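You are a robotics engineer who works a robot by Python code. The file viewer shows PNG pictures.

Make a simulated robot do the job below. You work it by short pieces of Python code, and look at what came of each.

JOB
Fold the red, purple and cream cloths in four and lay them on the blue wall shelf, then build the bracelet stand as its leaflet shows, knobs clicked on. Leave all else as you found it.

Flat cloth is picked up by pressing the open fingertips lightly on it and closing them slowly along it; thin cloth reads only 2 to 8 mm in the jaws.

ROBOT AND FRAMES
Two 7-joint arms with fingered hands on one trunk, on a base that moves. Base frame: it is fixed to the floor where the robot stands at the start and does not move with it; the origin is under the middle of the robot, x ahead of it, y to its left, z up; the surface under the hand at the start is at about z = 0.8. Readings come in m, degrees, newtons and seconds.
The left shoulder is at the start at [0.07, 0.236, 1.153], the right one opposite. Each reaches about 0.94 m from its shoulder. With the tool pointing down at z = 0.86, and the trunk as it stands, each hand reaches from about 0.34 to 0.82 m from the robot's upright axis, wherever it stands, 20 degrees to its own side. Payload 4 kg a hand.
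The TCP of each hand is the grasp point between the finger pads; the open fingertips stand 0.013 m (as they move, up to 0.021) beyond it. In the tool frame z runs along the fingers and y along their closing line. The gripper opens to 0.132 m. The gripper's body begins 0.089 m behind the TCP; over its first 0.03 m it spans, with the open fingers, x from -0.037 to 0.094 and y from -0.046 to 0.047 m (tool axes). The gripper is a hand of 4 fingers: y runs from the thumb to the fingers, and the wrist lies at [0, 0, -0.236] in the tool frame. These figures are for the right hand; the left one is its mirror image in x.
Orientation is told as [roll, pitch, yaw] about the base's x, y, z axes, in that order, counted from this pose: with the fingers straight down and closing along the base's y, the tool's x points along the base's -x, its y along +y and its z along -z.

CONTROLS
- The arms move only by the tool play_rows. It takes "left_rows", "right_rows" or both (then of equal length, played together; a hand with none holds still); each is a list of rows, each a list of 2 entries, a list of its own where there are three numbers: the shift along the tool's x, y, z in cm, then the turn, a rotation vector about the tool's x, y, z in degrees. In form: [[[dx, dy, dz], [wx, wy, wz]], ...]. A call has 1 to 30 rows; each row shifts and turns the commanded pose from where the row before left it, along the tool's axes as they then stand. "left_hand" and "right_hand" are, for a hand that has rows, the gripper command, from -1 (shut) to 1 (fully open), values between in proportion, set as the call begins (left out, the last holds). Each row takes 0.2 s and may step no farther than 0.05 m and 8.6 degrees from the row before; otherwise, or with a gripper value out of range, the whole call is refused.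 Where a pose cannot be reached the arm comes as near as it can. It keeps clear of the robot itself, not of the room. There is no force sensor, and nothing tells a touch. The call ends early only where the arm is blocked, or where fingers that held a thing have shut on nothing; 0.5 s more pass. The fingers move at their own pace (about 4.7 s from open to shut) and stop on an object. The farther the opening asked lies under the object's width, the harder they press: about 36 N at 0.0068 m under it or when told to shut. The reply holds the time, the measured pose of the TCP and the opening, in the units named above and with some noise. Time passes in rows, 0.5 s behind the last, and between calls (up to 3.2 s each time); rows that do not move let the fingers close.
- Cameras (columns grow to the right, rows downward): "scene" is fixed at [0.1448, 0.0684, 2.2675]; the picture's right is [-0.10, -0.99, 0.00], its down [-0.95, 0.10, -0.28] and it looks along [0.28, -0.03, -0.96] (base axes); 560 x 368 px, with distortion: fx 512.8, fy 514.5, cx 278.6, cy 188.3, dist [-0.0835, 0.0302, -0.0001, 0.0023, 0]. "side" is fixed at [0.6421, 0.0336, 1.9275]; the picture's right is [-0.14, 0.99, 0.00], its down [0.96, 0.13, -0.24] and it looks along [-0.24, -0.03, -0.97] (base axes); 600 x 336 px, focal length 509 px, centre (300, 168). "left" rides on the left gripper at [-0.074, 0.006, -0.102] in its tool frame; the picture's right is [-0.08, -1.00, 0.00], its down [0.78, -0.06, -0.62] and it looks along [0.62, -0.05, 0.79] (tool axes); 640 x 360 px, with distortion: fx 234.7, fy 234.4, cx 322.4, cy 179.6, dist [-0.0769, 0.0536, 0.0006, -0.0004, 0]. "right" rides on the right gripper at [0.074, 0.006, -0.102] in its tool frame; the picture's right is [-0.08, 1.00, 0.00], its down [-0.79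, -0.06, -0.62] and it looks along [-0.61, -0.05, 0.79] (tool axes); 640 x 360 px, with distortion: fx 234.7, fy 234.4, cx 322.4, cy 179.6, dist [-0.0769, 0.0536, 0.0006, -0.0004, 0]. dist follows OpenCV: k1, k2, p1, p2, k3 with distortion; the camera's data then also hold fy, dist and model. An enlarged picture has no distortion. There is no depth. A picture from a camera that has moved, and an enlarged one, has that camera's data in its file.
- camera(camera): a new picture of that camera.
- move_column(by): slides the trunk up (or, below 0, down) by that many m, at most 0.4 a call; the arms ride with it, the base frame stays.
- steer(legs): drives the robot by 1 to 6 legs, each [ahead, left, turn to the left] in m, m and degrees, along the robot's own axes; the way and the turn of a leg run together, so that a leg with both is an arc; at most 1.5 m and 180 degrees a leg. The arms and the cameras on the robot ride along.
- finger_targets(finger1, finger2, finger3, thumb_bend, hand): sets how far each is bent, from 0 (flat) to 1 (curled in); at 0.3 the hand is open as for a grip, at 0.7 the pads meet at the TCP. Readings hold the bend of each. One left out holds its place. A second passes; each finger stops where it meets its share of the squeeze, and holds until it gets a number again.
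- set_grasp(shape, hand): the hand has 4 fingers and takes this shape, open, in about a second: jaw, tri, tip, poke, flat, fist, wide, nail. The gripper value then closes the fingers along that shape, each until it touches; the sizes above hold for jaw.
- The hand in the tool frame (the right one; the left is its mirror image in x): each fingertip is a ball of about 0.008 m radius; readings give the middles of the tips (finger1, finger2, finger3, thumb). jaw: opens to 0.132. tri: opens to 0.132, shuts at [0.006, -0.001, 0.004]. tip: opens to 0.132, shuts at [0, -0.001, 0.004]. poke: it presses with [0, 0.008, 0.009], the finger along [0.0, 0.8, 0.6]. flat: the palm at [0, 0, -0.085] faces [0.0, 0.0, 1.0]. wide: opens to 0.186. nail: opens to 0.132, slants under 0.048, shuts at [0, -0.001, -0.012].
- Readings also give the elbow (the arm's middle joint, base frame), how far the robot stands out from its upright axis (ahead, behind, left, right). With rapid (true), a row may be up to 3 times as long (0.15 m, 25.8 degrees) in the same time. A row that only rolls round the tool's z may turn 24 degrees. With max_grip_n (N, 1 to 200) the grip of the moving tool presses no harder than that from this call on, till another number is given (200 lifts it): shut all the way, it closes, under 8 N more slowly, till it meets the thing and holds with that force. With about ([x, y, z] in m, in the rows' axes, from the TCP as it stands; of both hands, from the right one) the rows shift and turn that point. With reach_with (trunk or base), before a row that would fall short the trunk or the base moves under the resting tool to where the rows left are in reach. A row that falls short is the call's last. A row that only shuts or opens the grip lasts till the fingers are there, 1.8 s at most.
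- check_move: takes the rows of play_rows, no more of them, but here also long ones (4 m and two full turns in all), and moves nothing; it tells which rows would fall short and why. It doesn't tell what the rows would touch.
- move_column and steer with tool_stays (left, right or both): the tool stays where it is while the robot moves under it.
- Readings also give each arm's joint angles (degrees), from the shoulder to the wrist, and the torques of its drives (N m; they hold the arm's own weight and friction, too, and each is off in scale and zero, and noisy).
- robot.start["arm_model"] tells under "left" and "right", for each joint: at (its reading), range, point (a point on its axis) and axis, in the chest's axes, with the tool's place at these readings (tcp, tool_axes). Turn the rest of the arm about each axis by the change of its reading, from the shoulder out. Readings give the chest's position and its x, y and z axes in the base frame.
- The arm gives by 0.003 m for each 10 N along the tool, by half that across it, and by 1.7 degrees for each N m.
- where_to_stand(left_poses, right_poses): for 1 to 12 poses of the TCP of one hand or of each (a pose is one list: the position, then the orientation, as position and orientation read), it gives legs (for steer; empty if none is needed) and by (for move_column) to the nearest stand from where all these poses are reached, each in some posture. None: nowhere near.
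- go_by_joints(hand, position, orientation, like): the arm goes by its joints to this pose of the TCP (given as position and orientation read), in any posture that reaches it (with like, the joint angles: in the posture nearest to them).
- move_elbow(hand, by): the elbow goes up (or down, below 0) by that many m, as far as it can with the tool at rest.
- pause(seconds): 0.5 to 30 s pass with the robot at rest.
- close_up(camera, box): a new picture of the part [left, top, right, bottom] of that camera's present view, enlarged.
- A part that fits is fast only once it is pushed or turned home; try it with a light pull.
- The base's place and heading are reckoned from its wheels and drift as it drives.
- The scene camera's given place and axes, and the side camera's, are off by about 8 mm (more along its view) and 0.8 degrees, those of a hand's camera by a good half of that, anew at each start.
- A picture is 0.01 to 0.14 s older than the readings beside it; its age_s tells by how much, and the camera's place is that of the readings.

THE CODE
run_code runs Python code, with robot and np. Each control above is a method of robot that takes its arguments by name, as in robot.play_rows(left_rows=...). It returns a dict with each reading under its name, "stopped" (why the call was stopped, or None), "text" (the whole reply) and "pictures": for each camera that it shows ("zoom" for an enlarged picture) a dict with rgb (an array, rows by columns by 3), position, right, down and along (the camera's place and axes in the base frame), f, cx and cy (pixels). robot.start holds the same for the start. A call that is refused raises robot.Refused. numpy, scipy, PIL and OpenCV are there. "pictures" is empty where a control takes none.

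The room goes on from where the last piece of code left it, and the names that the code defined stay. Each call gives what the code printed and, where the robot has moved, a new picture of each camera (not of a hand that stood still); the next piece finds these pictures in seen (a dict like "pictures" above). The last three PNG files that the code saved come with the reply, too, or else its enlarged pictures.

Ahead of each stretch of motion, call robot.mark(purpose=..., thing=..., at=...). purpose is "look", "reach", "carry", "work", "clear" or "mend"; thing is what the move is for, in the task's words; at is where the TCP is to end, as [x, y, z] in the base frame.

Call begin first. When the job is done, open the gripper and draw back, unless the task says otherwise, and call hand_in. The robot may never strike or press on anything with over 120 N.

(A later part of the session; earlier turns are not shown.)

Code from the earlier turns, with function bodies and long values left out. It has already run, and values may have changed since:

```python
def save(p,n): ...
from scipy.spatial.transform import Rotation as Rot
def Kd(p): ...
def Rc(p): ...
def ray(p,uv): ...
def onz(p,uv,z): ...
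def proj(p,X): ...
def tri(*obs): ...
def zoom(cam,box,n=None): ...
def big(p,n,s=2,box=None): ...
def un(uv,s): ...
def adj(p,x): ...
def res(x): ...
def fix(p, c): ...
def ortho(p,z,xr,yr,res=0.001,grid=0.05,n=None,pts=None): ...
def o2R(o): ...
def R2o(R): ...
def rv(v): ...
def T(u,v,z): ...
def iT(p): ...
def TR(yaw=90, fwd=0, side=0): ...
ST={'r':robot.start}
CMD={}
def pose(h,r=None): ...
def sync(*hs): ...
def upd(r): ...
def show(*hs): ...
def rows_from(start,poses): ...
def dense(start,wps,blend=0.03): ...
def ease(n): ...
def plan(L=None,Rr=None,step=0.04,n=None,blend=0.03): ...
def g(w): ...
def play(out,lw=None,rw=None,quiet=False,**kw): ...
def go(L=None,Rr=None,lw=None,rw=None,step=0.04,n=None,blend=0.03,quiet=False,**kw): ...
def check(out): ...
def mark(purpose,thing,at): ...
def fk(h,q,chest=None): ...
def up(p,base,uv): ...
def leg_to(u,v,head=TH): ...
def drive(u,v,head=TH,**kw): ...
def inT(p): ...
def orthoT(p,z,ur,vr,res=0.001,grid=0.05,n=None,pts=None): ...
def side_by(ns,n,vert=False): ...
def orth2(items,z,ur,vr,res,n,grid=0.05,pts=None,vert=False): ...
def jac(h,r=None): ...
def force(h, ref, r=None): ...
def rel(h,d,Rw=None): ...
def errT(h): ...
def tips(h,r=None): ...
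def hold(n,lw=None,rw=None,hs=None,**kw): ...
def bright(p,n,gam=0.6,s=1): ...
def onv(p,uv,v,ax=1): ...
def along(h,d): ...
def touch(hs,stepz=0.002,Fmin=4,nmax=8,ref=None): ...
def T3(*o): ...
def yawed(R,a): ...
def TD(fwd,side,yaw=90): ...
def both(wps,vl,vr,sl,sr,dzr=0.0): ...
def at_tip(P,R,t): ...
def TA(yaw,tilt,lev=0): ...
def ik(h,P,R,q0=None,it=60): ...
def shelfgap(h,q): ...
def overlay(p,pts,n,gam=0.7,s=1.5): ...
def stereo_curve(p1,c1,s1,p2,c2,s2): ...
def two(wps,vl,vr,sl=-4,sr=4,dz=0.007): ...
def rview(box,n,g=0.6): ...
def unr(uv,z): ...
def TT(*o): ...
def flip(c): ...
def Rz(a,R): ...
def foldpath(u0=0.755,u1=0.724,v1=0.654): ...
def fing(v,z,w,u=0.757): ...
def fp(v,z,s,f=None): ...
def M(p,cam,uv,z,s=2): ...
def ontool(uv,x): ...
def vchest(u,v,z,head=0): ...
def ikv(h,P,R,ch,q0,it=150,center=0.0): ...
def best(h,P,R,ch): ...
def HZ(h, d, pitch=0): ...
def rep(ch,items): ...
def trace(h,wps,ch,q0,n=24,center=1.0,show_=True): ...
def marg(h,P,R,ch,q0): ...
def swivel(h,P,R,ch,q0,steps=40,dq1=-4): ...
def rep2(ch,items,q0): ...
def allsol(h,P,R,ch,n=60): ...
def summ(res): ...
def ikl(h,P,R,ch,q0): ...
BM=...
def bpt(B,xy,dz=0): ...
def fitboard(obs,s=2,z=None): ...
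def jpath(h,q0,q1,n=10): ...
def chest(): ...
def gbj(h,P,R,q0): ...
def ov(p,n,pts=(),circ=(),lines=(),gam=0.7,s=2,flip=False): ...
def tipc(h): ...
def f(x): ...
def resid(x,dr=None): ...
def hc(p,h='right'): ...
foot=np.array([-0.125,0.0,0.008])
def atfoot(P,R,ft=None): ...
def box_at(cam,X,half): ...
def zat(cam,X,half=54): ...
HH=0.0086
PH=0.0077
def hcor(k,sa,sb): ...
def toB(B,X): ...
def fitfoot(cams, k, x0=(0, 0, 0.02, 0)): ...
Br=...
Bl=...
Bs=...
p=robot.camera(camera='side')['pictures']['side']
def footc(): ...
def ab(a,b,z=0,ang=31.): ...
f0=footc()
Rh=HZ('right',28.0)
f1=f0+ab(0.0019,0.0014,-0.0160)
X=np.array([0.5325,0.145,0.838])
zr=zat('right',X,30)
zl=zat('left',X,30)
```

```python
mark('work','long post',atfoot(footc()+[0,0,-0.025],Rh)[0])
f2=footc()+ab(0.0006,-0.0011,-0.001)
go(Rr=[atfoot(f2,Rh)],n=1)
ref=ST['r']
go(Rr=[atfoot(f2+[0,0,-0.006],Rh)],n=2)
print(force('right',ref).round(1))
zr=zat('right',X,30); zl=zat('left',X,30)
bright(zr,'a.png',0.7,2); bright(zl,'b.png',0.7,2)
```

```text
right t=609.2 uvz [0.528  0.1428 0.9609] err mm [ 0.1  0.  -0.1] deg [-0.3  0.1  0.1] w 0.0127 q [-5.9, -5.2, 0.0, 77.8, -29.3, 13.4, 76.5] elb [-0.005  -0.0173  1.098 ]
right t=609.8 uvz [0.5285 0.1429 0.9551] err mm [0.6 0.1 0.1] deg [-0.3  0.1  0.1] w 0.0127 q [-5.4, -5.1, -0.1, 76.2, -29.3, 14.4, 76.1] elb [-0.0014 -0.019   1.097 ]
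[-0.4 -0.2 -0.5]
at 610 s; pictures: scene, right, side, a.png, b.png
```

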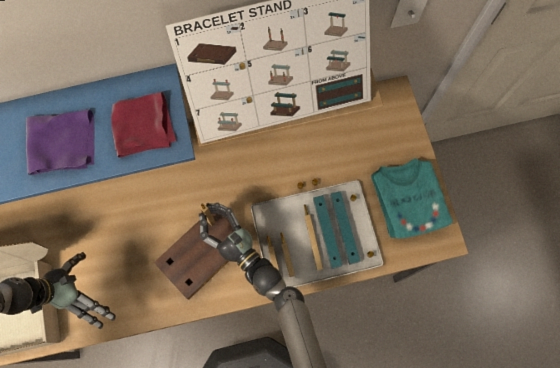

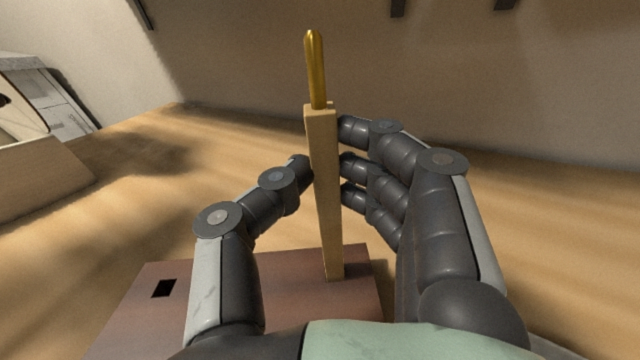

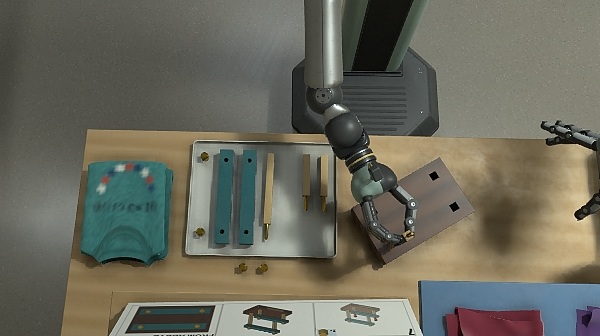

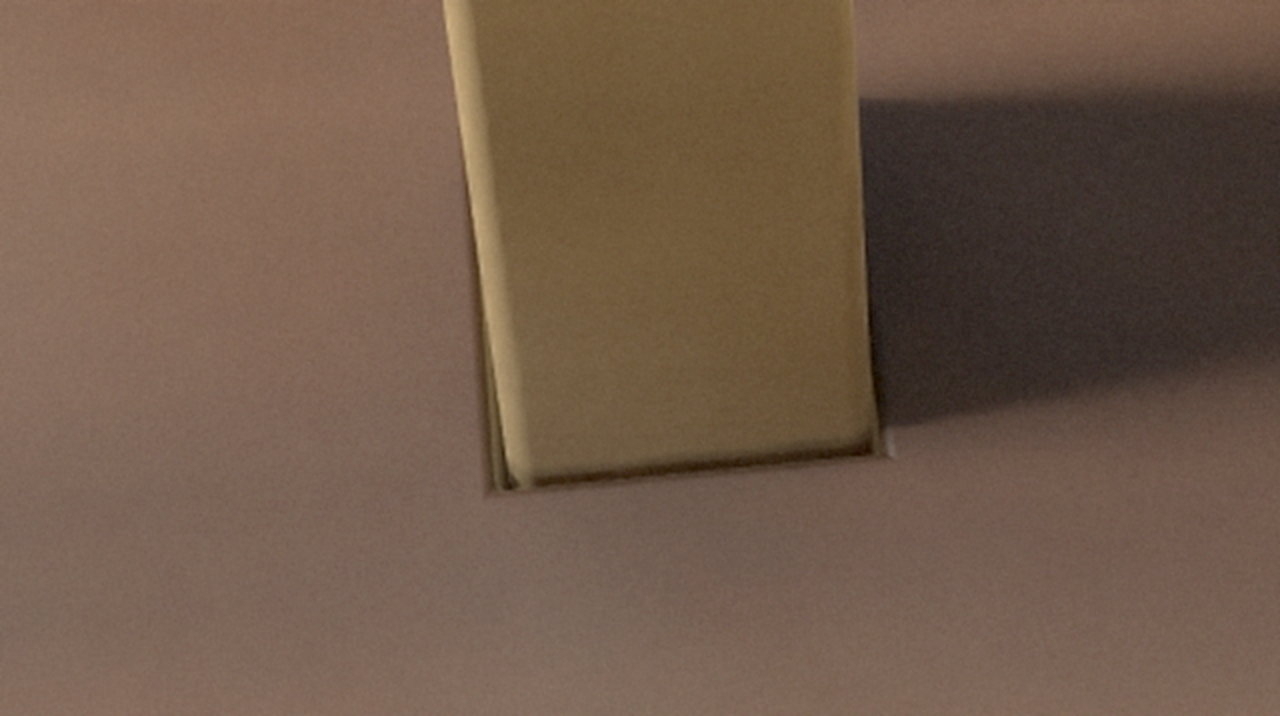

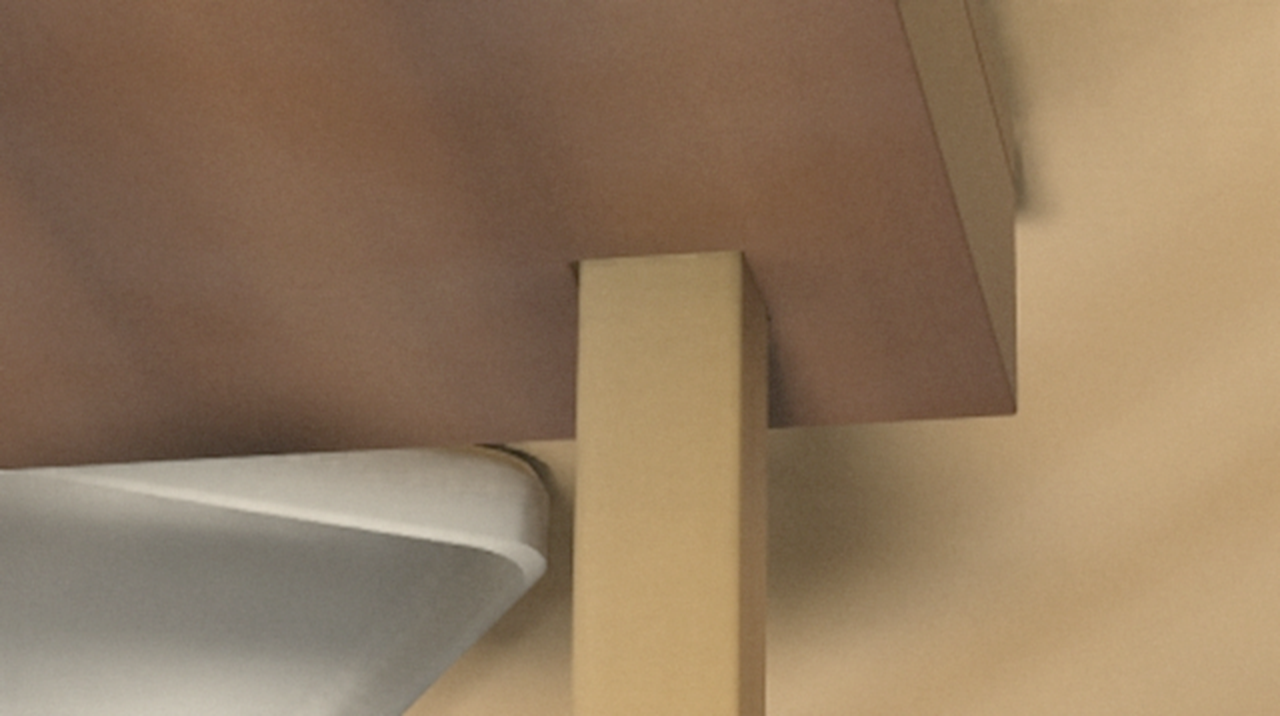

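```python
Xm=np.array([0.5325,0.145,0.915])
zl2=zat('left',Xm,100)
def vlines(B,k,h0=0,h1=0.155,c='lime'):
    return [([bpt(B,(BM[k][0]+sa*PH,BM[k][1]+sb*PH),h0),bpt(B,(BM[k][0]+sa*PH,BM[k][1]+sb*PH),h1)],c) for sa,sb in((1,1),(-1,1))]
ov(zl2,'a.png',lines=vlines(Bl,'FR'),s=2)
print(PH,HH)
```

```text
0.0077 0.0086
at 610 s; pictures: a.png
```

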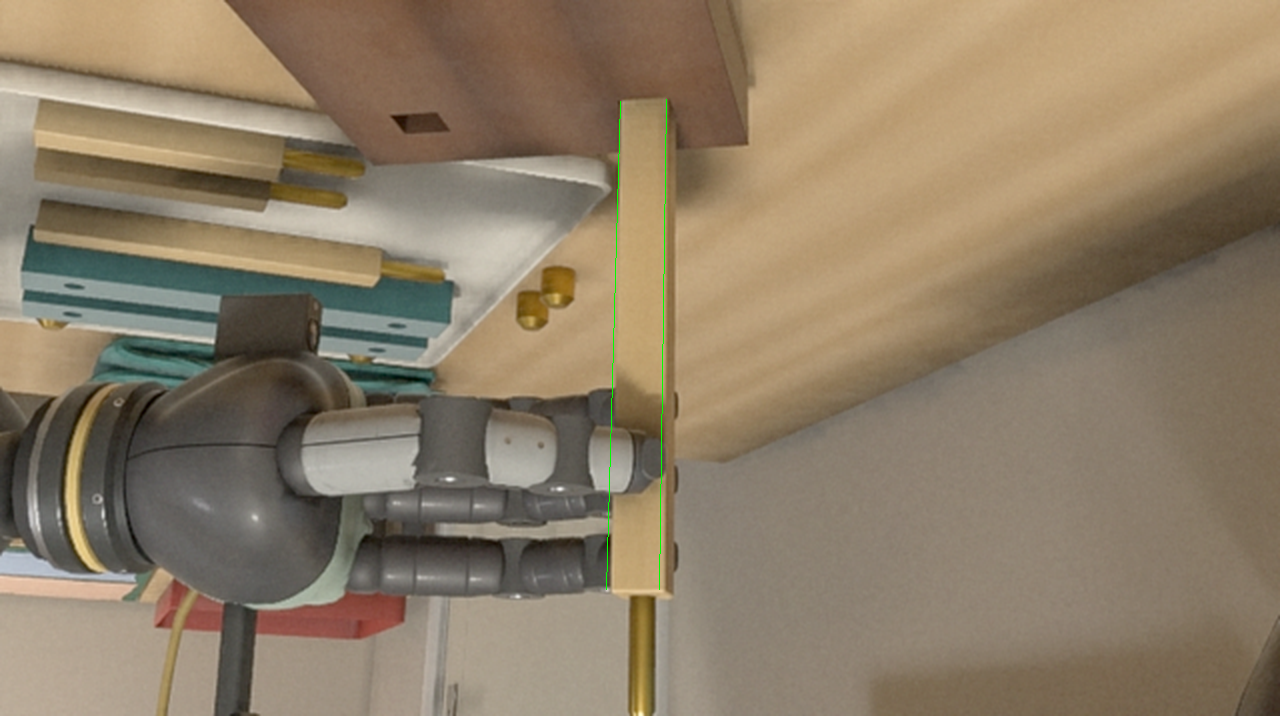

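```python
go(Rr=[atfoot(footc()+ab(-0.0004,0.0001,-0.011),Rh)],n=2)
print(force('right',ref).round(1))
if force('right',ref)[2]<8:
    touch(['right'],0.003,10,7,ref)
print(footc(), iT(pose('right')[0]+pose('right')[1]@foot))
zl2=zat('left',Xm,100)
ov(zl2,'a.png',lines=vlines(Bl,'FR'),s=2)
```

```text
right t=610.7 uvz [0.5281 0.1423 0.9441] err mm [ 0.5 -0.4  0.1] deg [-0.3  0.1 -0. ] w 0.0127 q [-4.6, -4.7, -0.3, 73.5, -29.4, 16.3, 75.5] elb [ 0.0034 -0.0205  1.097 ]
[-0.3 -0.6  0.1]
0 right z cmd 0.9410 meas 0.9411 F [-0.5 -0.6 -0.2]
1 right z cmd 0.9380 meas 0.9378 F [-0.7 -0.7 -0.1]
2 right z cmd 0.9350 meas 0.9349 F [ 0.8  0.1 -0.2]
3 right z cmd 0.9320 meas 0.9332 F [-0.3 -0.4  2.8]
4 right z cmd 0.9290 meas 0.9331 F [-1.3 -0.8  6.8]
5 right z cmd 0.9260 meas 0.9328 F [-3.3 -0.7 12.5]
[0.5346 0.1464 0.801 ] [0.5363 0.1467 0.8079]
at 614 s; pictures: scene, right, side, a.png
```

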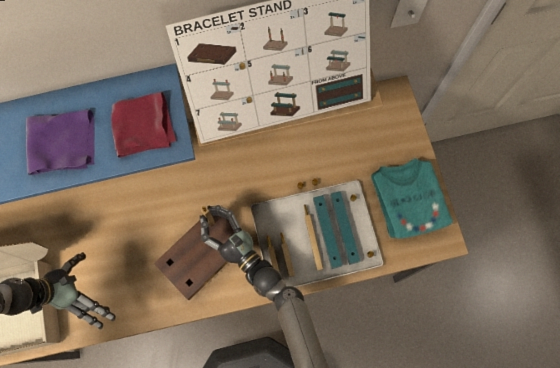

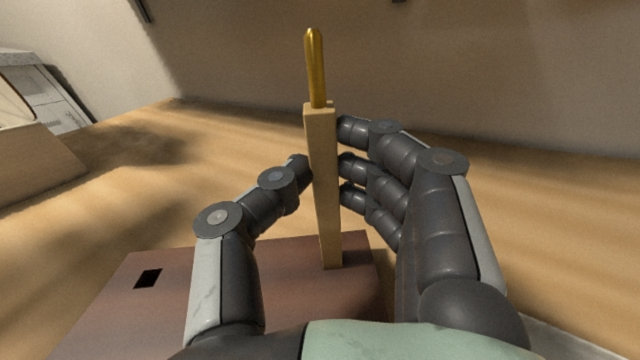

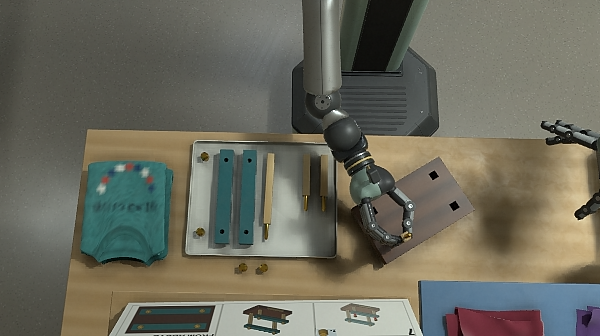

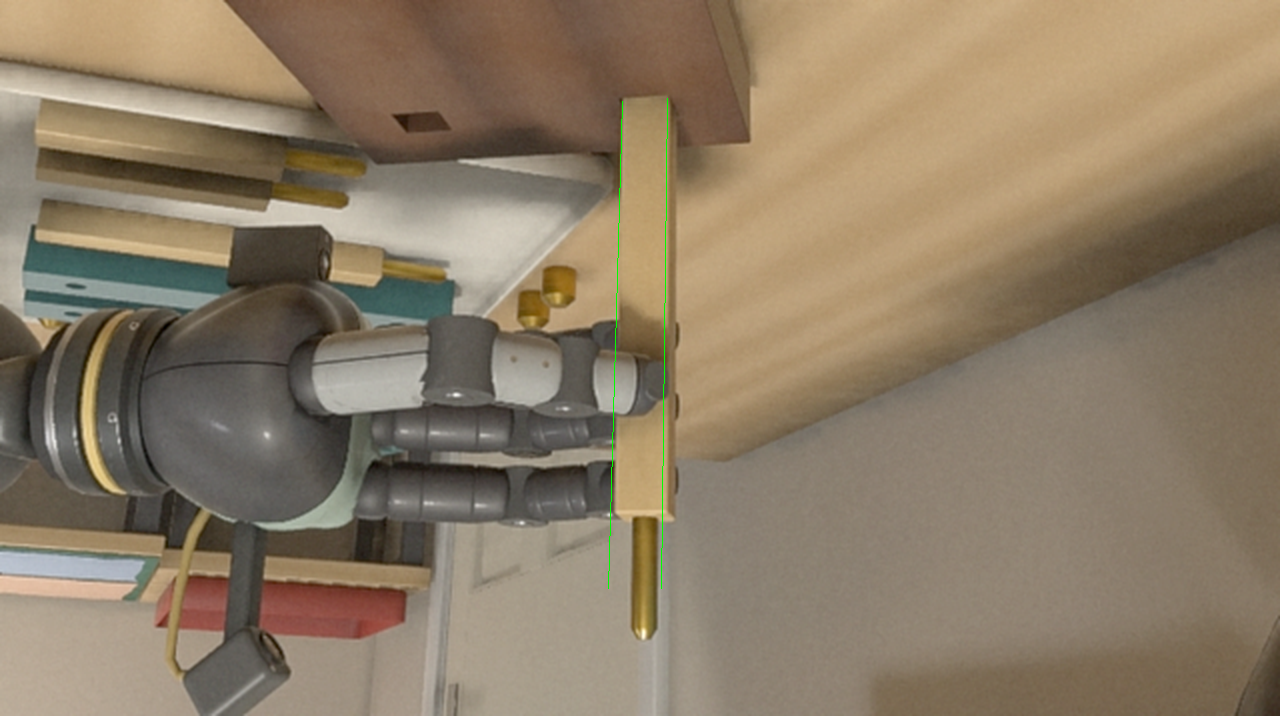

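```python
z=zoom('scene',[165,0,275,90]); bright(z,'a.png',0.9,2)
z=zoom('scene',[270,0,380,90]); bright(z,'b.png',0.9,2)
z=zoom('scene',[185,60,375,150]); bright(z,'c.png',0.9,2)
```

```text
at 614 s; pictures: a.png, b.png, c.png
```

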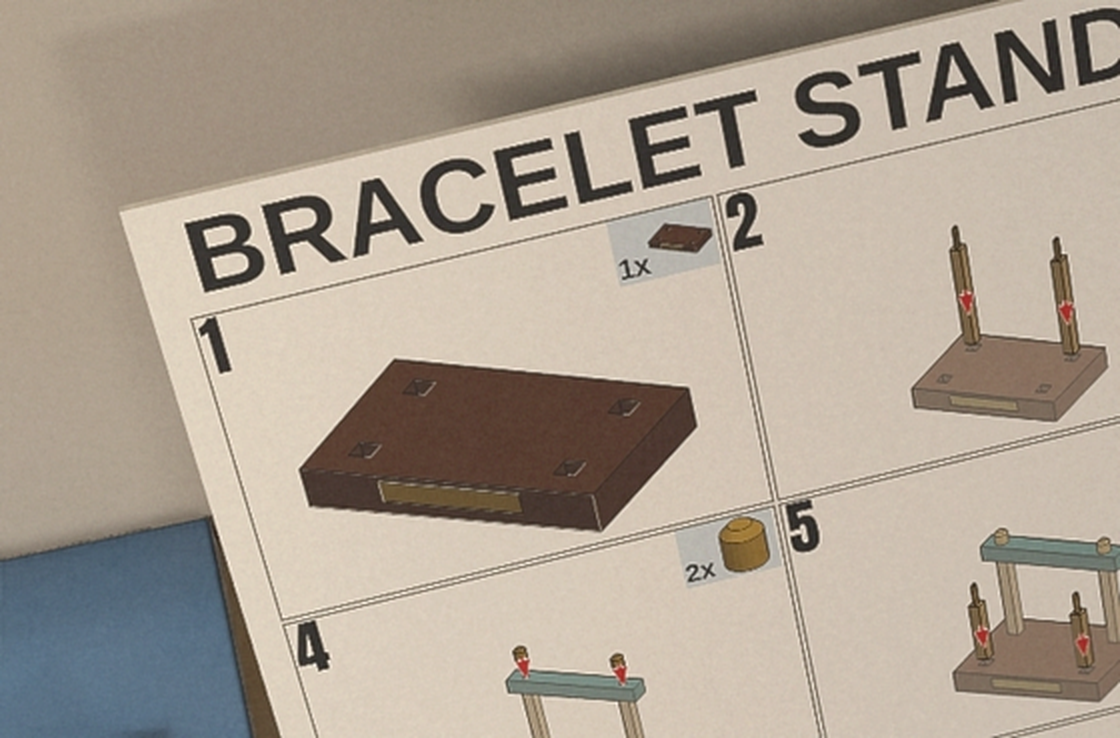

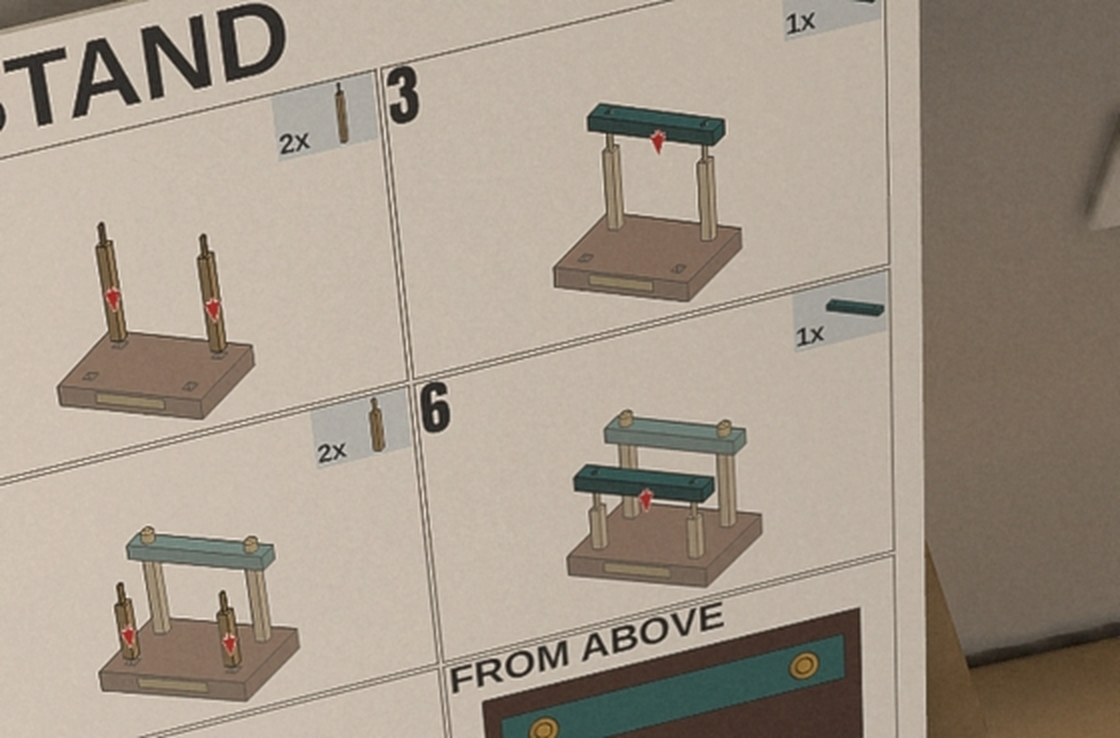

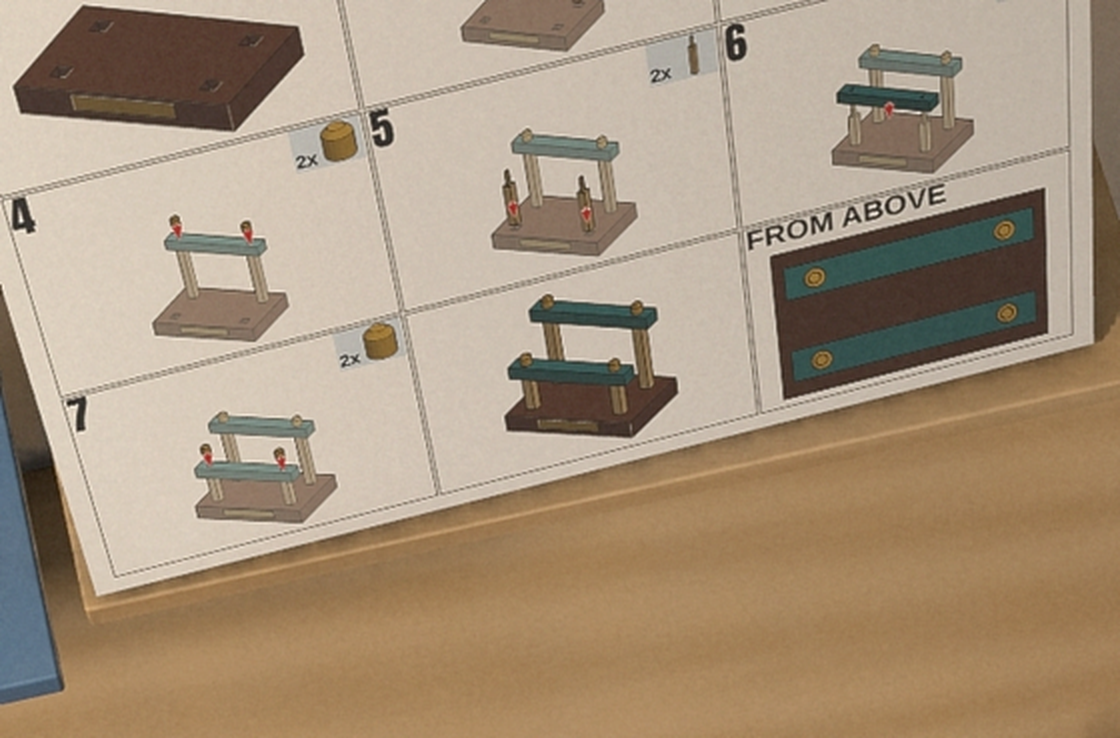

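```python
zs=zat('side',np.array([0.43,-0.14,0.82]),75); bright(zs,'a.png',0.8,2)
zc=zat('scene',np.array([0.43,-0.14,0.82]),75); bright(zc,'b.png',0.8,2)
print(zs['rgb'].shape)
```

```text
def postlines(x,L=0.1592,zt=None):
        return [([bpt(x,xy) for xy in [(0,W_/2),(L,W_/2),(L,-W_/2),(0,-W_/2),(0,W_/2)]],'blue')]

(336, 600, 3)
at 614 s; pictures: a.png, b.png
```

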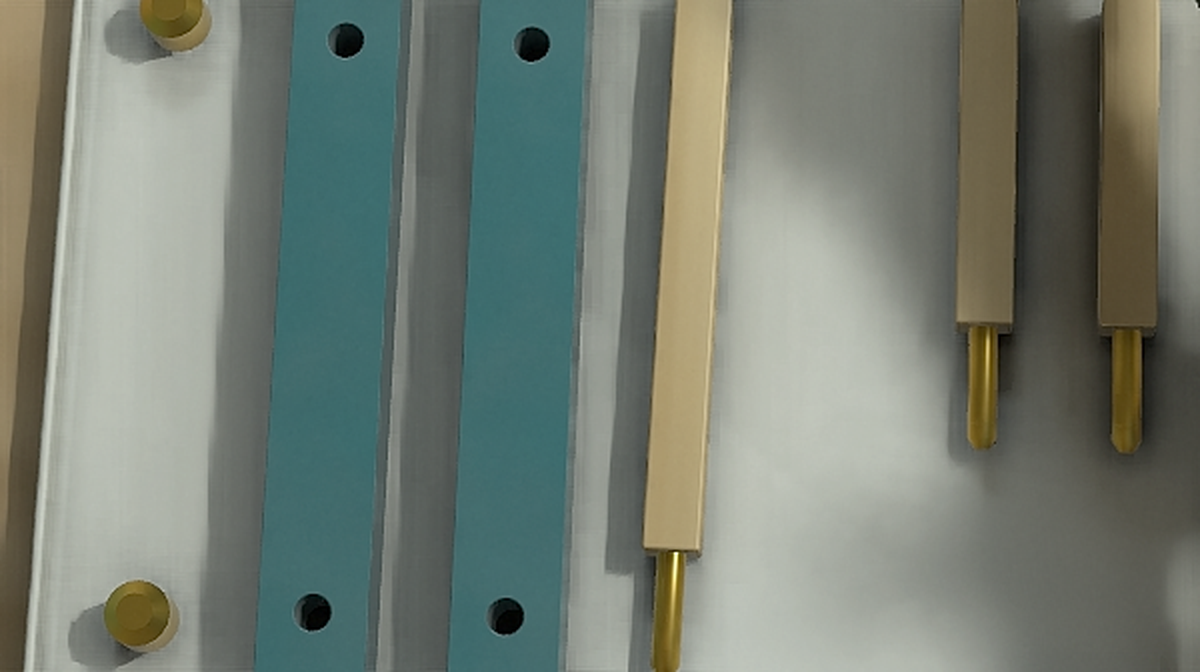

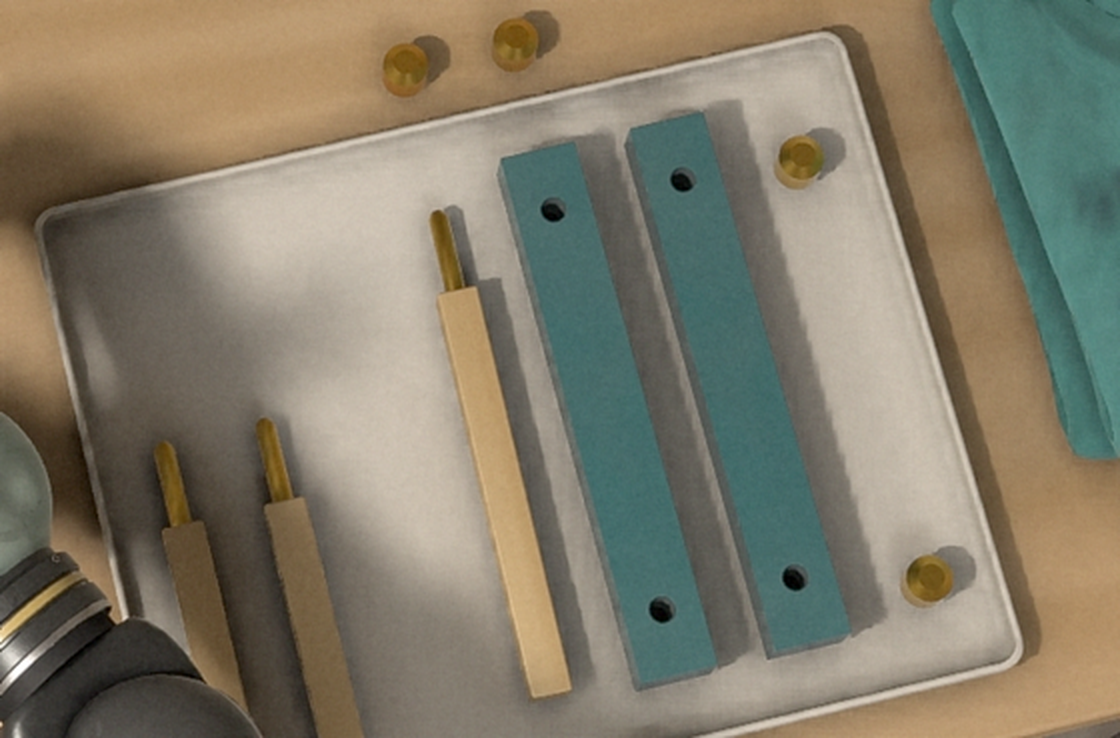

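```python
def at(p,uv,z,s=2): return iT(onz(p,un(uv,s),z))
for nm,uv in [('L1 sh R',(644,548)),('L1 sh L',(702,550)),('L1 n R',(677,0)),('L1 n L',(733,0)),('S1 shR',(956,321)),('S1 shL',(1012,323)),('S2 shR',(1099,325)),('S2 shL',(1156,327))]:
    print(nm,at(zs,uv,0.8188).round(4))
for nm,uv in [('bar1 L',(560,600)),('bar1 R',(452,600)),('bar1 Ln',(586,20)),('bar1 Rn',(480,20)),('h',(506,616)),('h',(532,44))]:
    print(nm,at(zs,uv,0.825).round(4))
for nm,uv in [('L1 shL',(440,293)),('L1 shR',(478,286)),('L1 fL',(531,698)),('L1 fR',(571,691)),('S1 L',(265,505)),('S1 R',(303,497))]:
    print(nm,at(zc,uv,0.8188).round(4))
for nm,uv in [('bar1 FL',(502,157)),('bar1 FR',(575,142)),('bar1 NL',(638,686)),('bar1 NR',(715,670))]:
    print(nm,at(zc,uv,0.825).round(4))
```

```text
L1 sh R [ 0.4918 -0.1248  0.8188]
L1 sh L [ 0.492  -0.1088  0.8188]
L1 n R [ 0.3358 -0.1213  0.8188]
L1 n L [ 0.3355 -0.1054  0.8188]
S1 shR [ 0.4267 -0.0404  0.8188]
S1 shL [ 0.4269 -0.0248  0.8188]
S2 shR [ 0.427  -0.0007  0.8188]
S2 shL [0.4272 0.0152 0.8188]
bar1 L [ 0.5073 -0.1466  0.825 ]
bar1 R [ 0.5079 -0.1759  0.825 ]
bar1 Ln [ 0.3439 -0.1462  0.825 ]
bar1 Rn [ 0.3446 -0.1761  0.825 ]
h [ 0.5119 -0.1611  0.825 ]
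h [ 0.3512 -0.1611  0.825 ]
L1 shL [ 0.4893 -0.1112  0.8188]
L1 shR [ 0.4887 -0.1263  0.8188]
L1 fL [ 0.3286 -0.1061  0.8188]
L1 fR [ 0.3277 -0.1215  0.8188]
S1 L [ 0.4235 -0.0253  0.8188]
S1 R [ 0.4232 -0.0402  0.8188]
bar1 FL [ 0.5357 -0.1476  0.825 ]
bar1 FR [ 0.535  -0.1771  0.825 ]
bar1 NL [ 0.3229 -0.1458  0.825 ]
bar1 NR [ 0.3221 -0.1756  0.825 ]
at 614 s; pictures: none, as the robot has not moved
```

```python
holeFR=np.array([0.5354,0.1463])
mark('clear','long post',T(0.495,0.122,0.94))
go(Rr=[rel('right',[0,0,0.0065])],n=1,quiet=True)
hold(3,rw=0.027)
P=-0.1235
Rk1=TR(180-1.8,0,0)
mark('reach','second long post',T(0.4564,P+0.004,0.842))
o=plan(Rr=[(T(0.485,0.120,0.936),Rh),(T(0.465,0.0,0.955),HZ('right',14,45)),(T(0.4564,P+0.004,0.875),Rk1),(T(0.4564,P+0.004,0.842),Rk1)],step=0.04)
print(len(o['right'])); print(check(o))
play(o)
zr=zat('right',np.array([0.4564,P,0.8188]),110); bright(zr,'a.png',0.7,2)
zl2=zat('left',Xm,100)
ov(zl2,'b.png',lines=vlines(Bl,'FR'),s=2)
```

```text
right t=616.1 uvz [0.5278 0.1424 0.9323] err mm [ 0.3 -0.2 -0.2] deg [-0.3  0.1 -0. ] w 0.0281 q [-3.6, -4.4, -0.5, 70.3, -29.4, 18.3, 74.7] elb [ 0.0095 -0.0223  1.097 ]
18
every row is in reach
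right fingertips at the last pose, as now bent (base frame): [[0.492, -0.082, 0.837], [0.469, -0.084, 0.837], [0.447, -0.087, 0.837], [0.465, -0.04, 0.839]]
every row is in reach
right fingertips at the last pose, as now bent (base frame): [[0.492, -0.082, 0.837], [0.469, -0.084, 0.837], [0.447, -0.087, 0.837], [0.465, -0.04, 0.839]]
right t=620.4 uvz [ 0.4565 -0.1193  0.8416] err mm [ 0.1  0.2 -0.4] deg [0.1 0.  0.2] w 0.0281 q [12.0, 2.5, 11.9, 77.4, -18.9, -89.6, 98.4] elb [ 0.102  -0.0709  1.112 ]
at 620 s; pictures: scene, right, side, a.png, b.png
```

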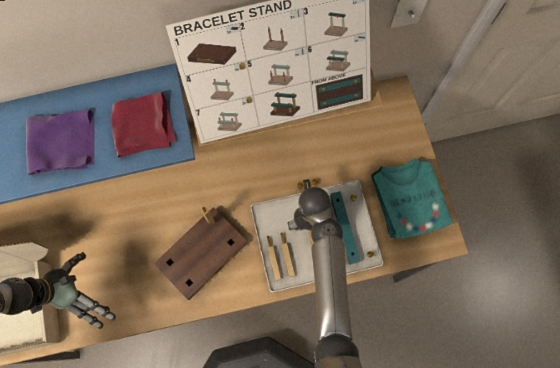

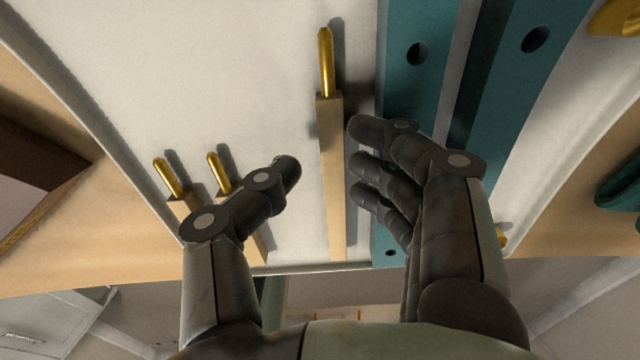

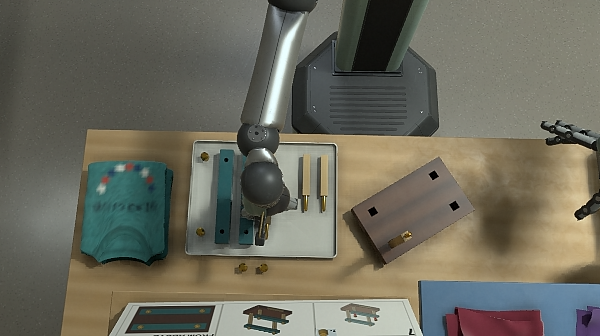

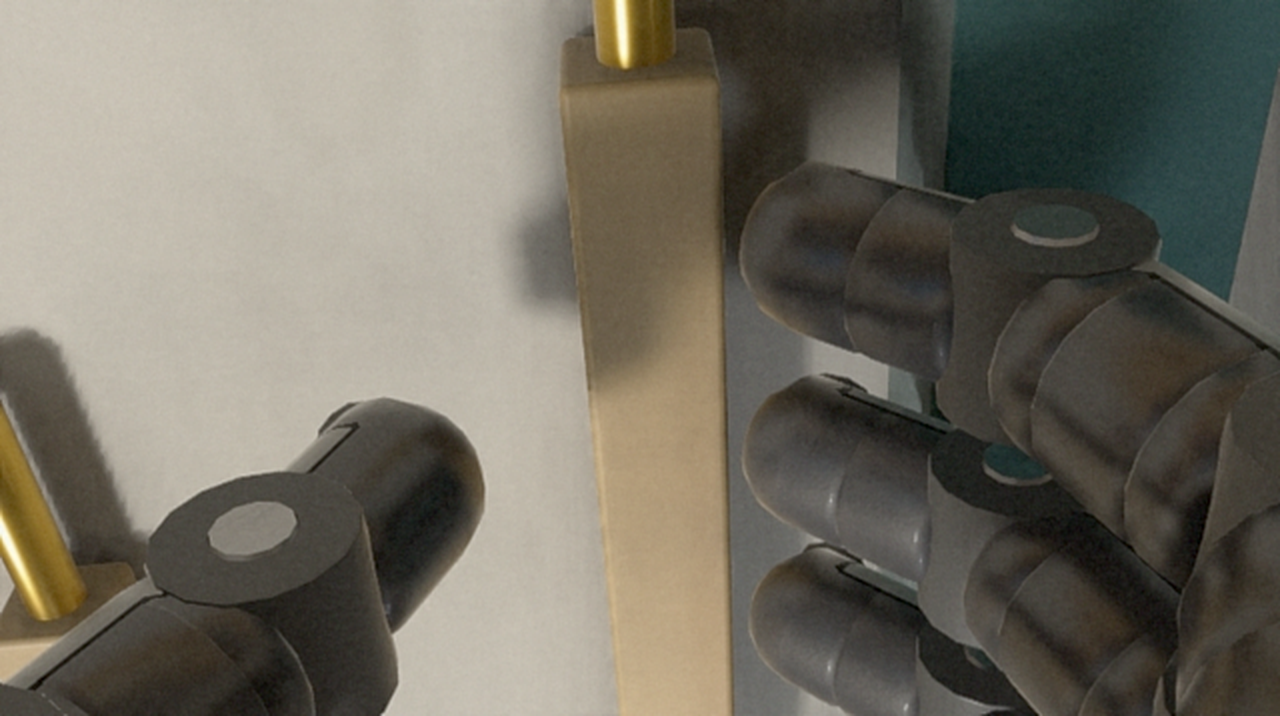

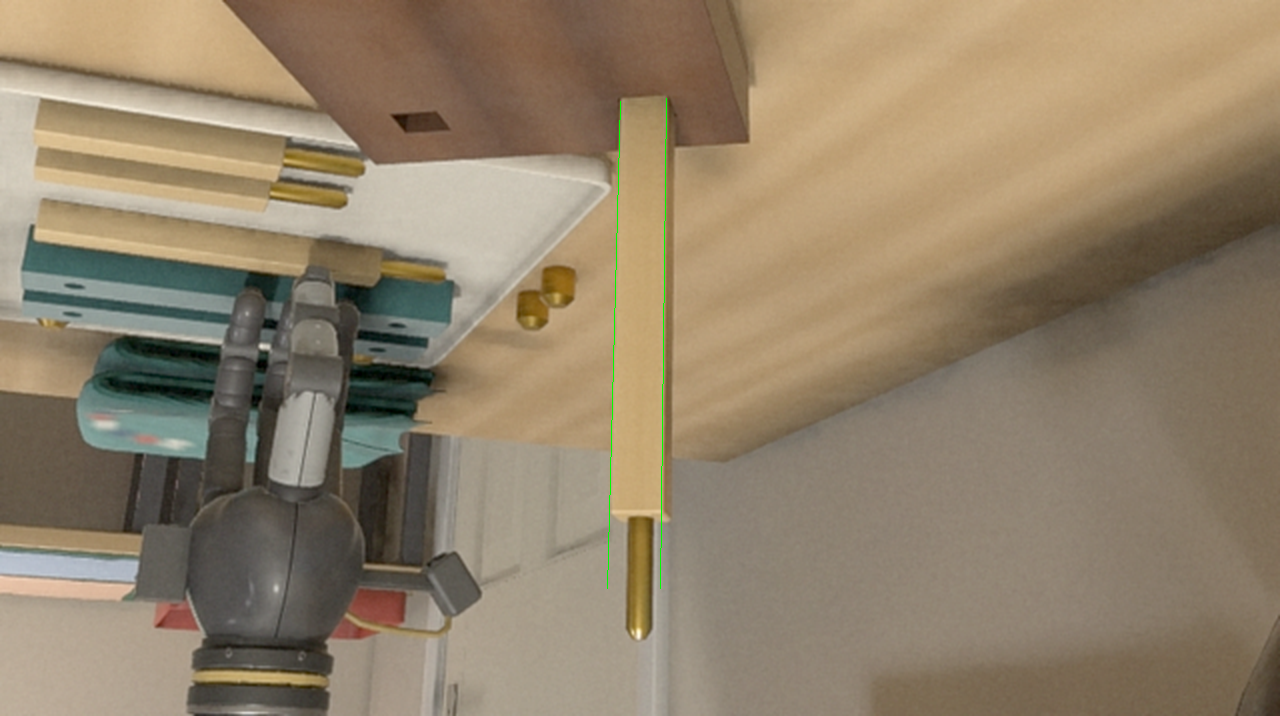

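```python
for nm,uv in [('shL',(560,93)),('shR',(720,80)),('nL',(620,710)),('nR',(735,710))]: print(nm,at(zr,uv,0.8188).round(4))
for nm,uv in [('bar',(950,40)),('bar',(946,170))]: print(nm,at(zr,uv,0.825).round(4))
for nm,uv in [('barfoot',(900,60)),('bar',(895,170))]: print(nm,at(zr,uv,0.8034).round(4))
print(tips('right'))
```

```text
shL [ 0.489  -0.1168  0.8188]
shR [ 0.4886 -0.1327  0.8188]
nL [ 0.402  -0.1144  0.8188]
nR [ 0.4003 -0.1304  0.8188]
bar [ 0.4923 -0.1538  0.825 ]
bar [ 0.4796 -0.1541  0.825 ]
barfoot [ 0.4833 -0.1532  0.8034]
bar [ 0.4707 -0.1531  0.8034]
[[ 0.4787 -0.1407  0.8363]
 [ 0.4563 -0.1399  0.8368]
 [ 0.433  -0.141   0.837 ]
 [ 0.4576 -0.0964  0.8386]]
at 620 s; pictures: none, as the robot has not moved
```

```python
mark('reach','second long post',T(0.4560,-0.1100,0.819))
ref=ST['r']
o={'right':[(T(0.4560,-0.1193,0.836),Rk1),(T(0.4560,-0.1185,0.829),Rk1),(T(0.4560,-0.1150,0.8245),Rk1),(T(0.4560,-0.1115,0.8205),Rk1),(T(0.4560,-0.1100,0.8192),Rk1)]}
play(o); print(force('right',ref).round(1))
hold(3,rw=0,max_grip_n=30); print(force('right',ref).round(1))
zr=zat('right',np.array([0.4564,-0.11,0.8188]),110); bright(zr,'a.png',0.7,2)
print(tips('right'))
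```

```text
right t=622.0 uvz [ 0.4567 -0.1106  0.82  ] err mm [ 0.7 -0.6  0.8] deg [-0.   0.1 -0.2] w 0.0281 q [12.2, 3.2, 9.3, 73.7, -17.1, -86.0, 99.4] elb [ 0.1027 -0.073   1.1129]
[ 0.7 -1.2  1.1]
right t=623.8 uvz [ 0.4563 -0.1101  0.8195] err mm [ 0.3 -0.1  0.3] deg [ 0.1  0.2 -0.2] w 0.0132 q [12.2, 3.1, 9.3, 73.7, -17.2, -86.0, 99.3] elb [ 0.1027 -0.073   1.1129]
[0.5 0.5 0.6]
[[ 0.4792 -0.1226  0.8146]
 [ 0.4549 -0.1232  0.8143]
 [ 0.4324 -0.1241  0.8145]
 [ 0.4563 -0.0961  0.8169]]
at 624 s; pictures: scene, right, side, a.png
```

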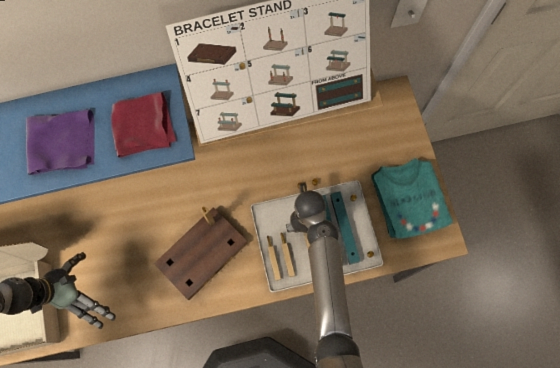

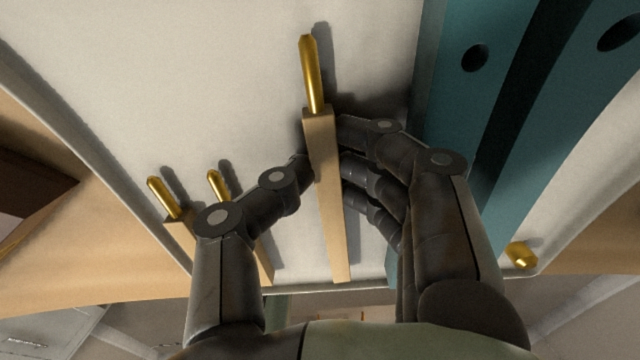

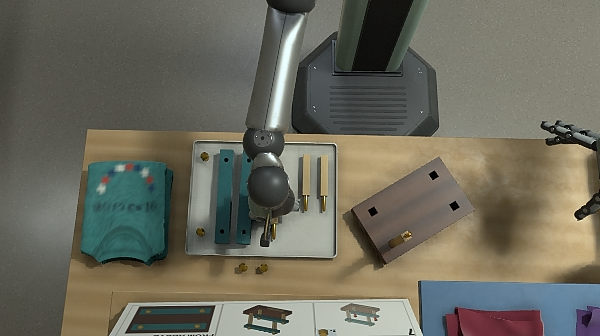

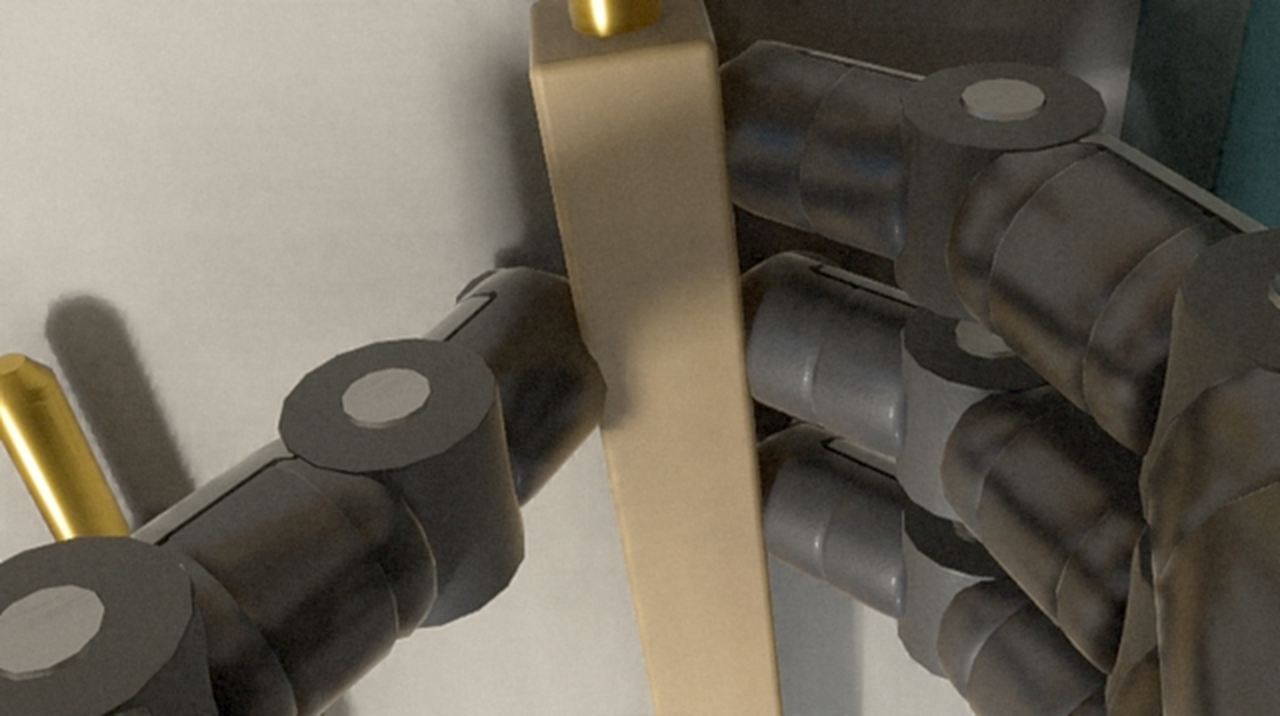

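```python
zf=zat('right',np.array([0.345,-0.113,0.8188]),40); bright(zf,'a.png',0.7,2)
pr=hc(seen['right'],'right') if False else None
A=(at(zr,(531,75),0.8188)+at(zr,(716,48),0.8188))/2; Bq=(at(zr,(652,710),0.8188)+at(zr,(778,710),0.8188))/2
print(A,Bq,np.degrees(np.arctan2(*(A-Bq)[[1,0]])))
print(at(zr,(531,75),0.8188),at(zr,(716,48),0.8188))
```

```text
[ 0.488  -0.1099  0.8188] [ 0.4007 -0.1109  0.8188] 0.6686824490911473
[ 0.4877 -0.1018  0.8188] [ 0.4884 -0.118   0.8188]
at 624 s; pictures: a.png
```

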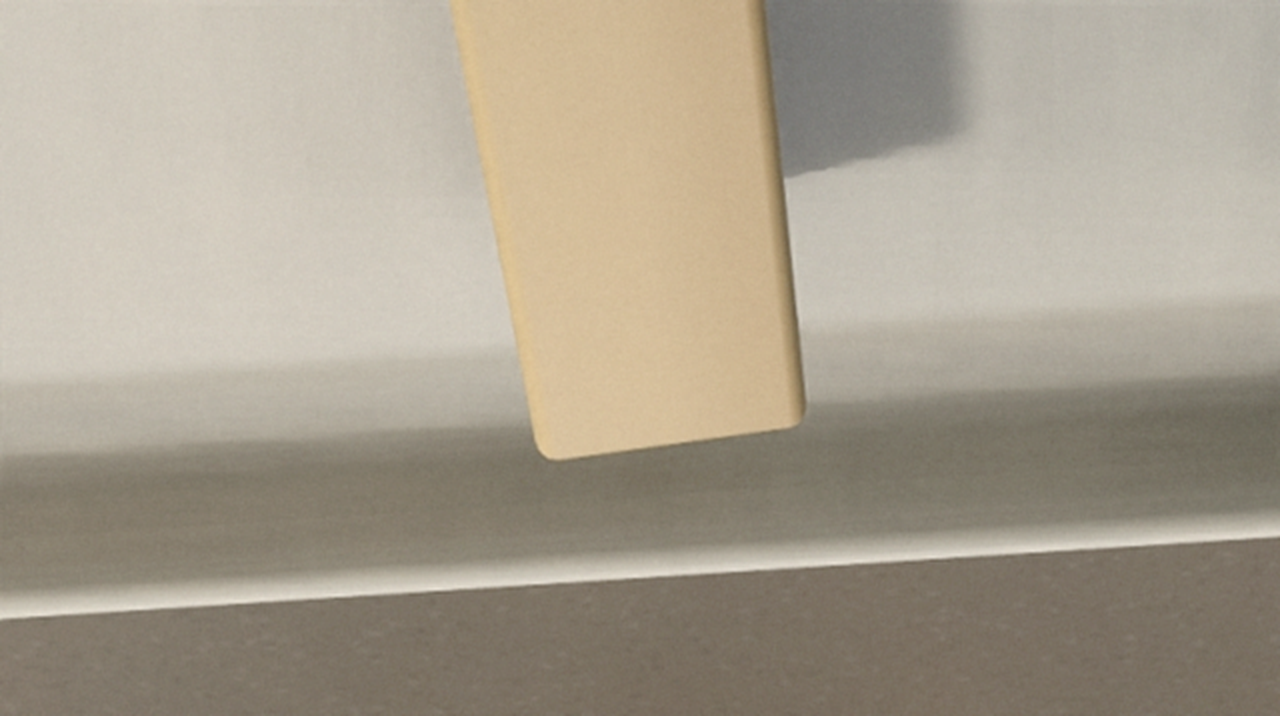

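```python
F=(at(zf,(540,462),0.8188)+at(zf,(808,424),0.8188))/2; print(F)
p,R=pose('right'); 
def inhand(Fq,Aq,zc_=0.8111):
    p,R=pose('right'); Fq=np.array([Fq[0],Fq[1],zc_]);Aq=np.array([Aq[0],Aq[1],zc_])
    ft=R.T@(T(*Fq)-p); d=R.T@(T(*Aq)-T(*Fq)); return ft,d/np.linalg.norm(d)
foot1,d1=inhand(F,A); print(foot1,d1,np.linalg.norm(A-F))
def upright(Rn,d):
    v=Rn@d; ax=np.cross(v,[0,0,1.]); s=np.linalg.norm(ax)
    return Rot.from_rotvec(ax/s*np.arcsin(s)).as_matrix()@Rn
foot_L2=foot.copy(); foot=foot1
Rh=upright(HZ('right',28),d1)
holeFL=holeFR+ab(0,0.1605)[:2]; print(holeFL)
tgt=atfoot([holeFL[0],holeFL[1],0.845],Rh)
mark('carry','second long post',tgt[0])
o=plan(Rr=[(T(0.456,-0.105,0.875),Rk1),(T(0.445,0.02,0.975),HZ('right',14,45)),(T(0.432,0.17,0.995),upright(HZ('right',26),d1)),(tgt[0]+[0,0,0.018],Rh),tgt],step=0.035)
print(len(o['right'])); c=check(o)
```

```text
[ 0.3271 -0.1126  0.8188]
[-0.129   0.007   0.0088] [ 0.9986 -0.0521 -0.0034] 0.16096802545329833
[0.4527 0.2839]
23
every row is in reach
right fingertips at the last pose, as now bent (base frame): [[0.42, 0.324, 0.996], [0.419, 0.325, 0.973], [0.42, 0.324, 0.95], [0.402, 0.345, 0.975]]
at 624 s; pictures: scene, side
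```

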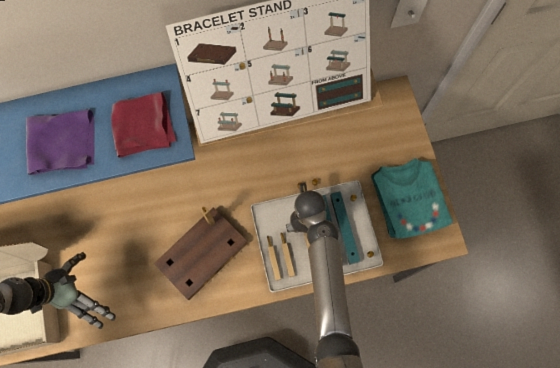

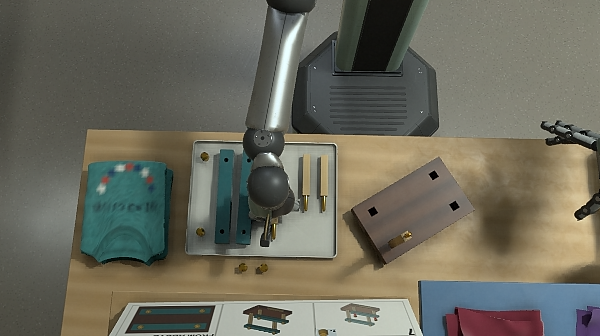

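```python
for p_,R_ in o['right']: print(iT(p_+R_@foot).round(3), end=' ')
play(o)
X=np.array([holeFL[0],holeFL[1],0.84])
zr=zat('right',X,36); zl=zat('left',X,50)
bright(zr,'a.png',0.7,2); bright(zl,'b.png',0.7,2)
pl=robot.camera(camera='left')['pictures']['left']
ov(pl,'c.png',lines=vlines(Bl,'FL',0,0.17)+vlines(Bl,'FR',0,0.135),s=2)
```

```text
[ 0.327 -0.112  0.822] [ 0.327 -0.11   0.847] [ 0.327 -0.101  0.866] [ 0.328 -0.09   0.866] [ 0.33  -0.078  0.866] [ 0.334 -0.066  0.867] [ 0.338 -0.054  0.868] [ 0.344 -0.042  0.87 ] [ 0.351 -0.029  0.872] [ 0.359 -0.016  0.875] [0.367 0.001 0.875] [0.376 0.022 0.87 ] [0.384 0.043 0.866] [0.394 0.066 0.864] [0.403 0.088 0.862] [0.413 0.111 0.861] [0.423 0.135 0.862] [0.433 0.158 0.864] [0.442 0.191 0.865] [0.446 0.225 0.864] [0.45  0.258 0.864] [0.452 0.281 0.856] [0.453 0.284 0.845] right t=628.8 uvz [0.4456 0.2797 0.974 ] err mm [ 0.4 -0.5 -0.2] deg [ 0.  -0.  -0.1] w 0.0132 q [-14.3, -6.3, -25.7, 83.7, -4.2, 15.8, 80.1] elb [-0.0582  0.0022  1.105 ]
at 629 s; pictures: scene, right, side, a.png, b.png, c.png
```

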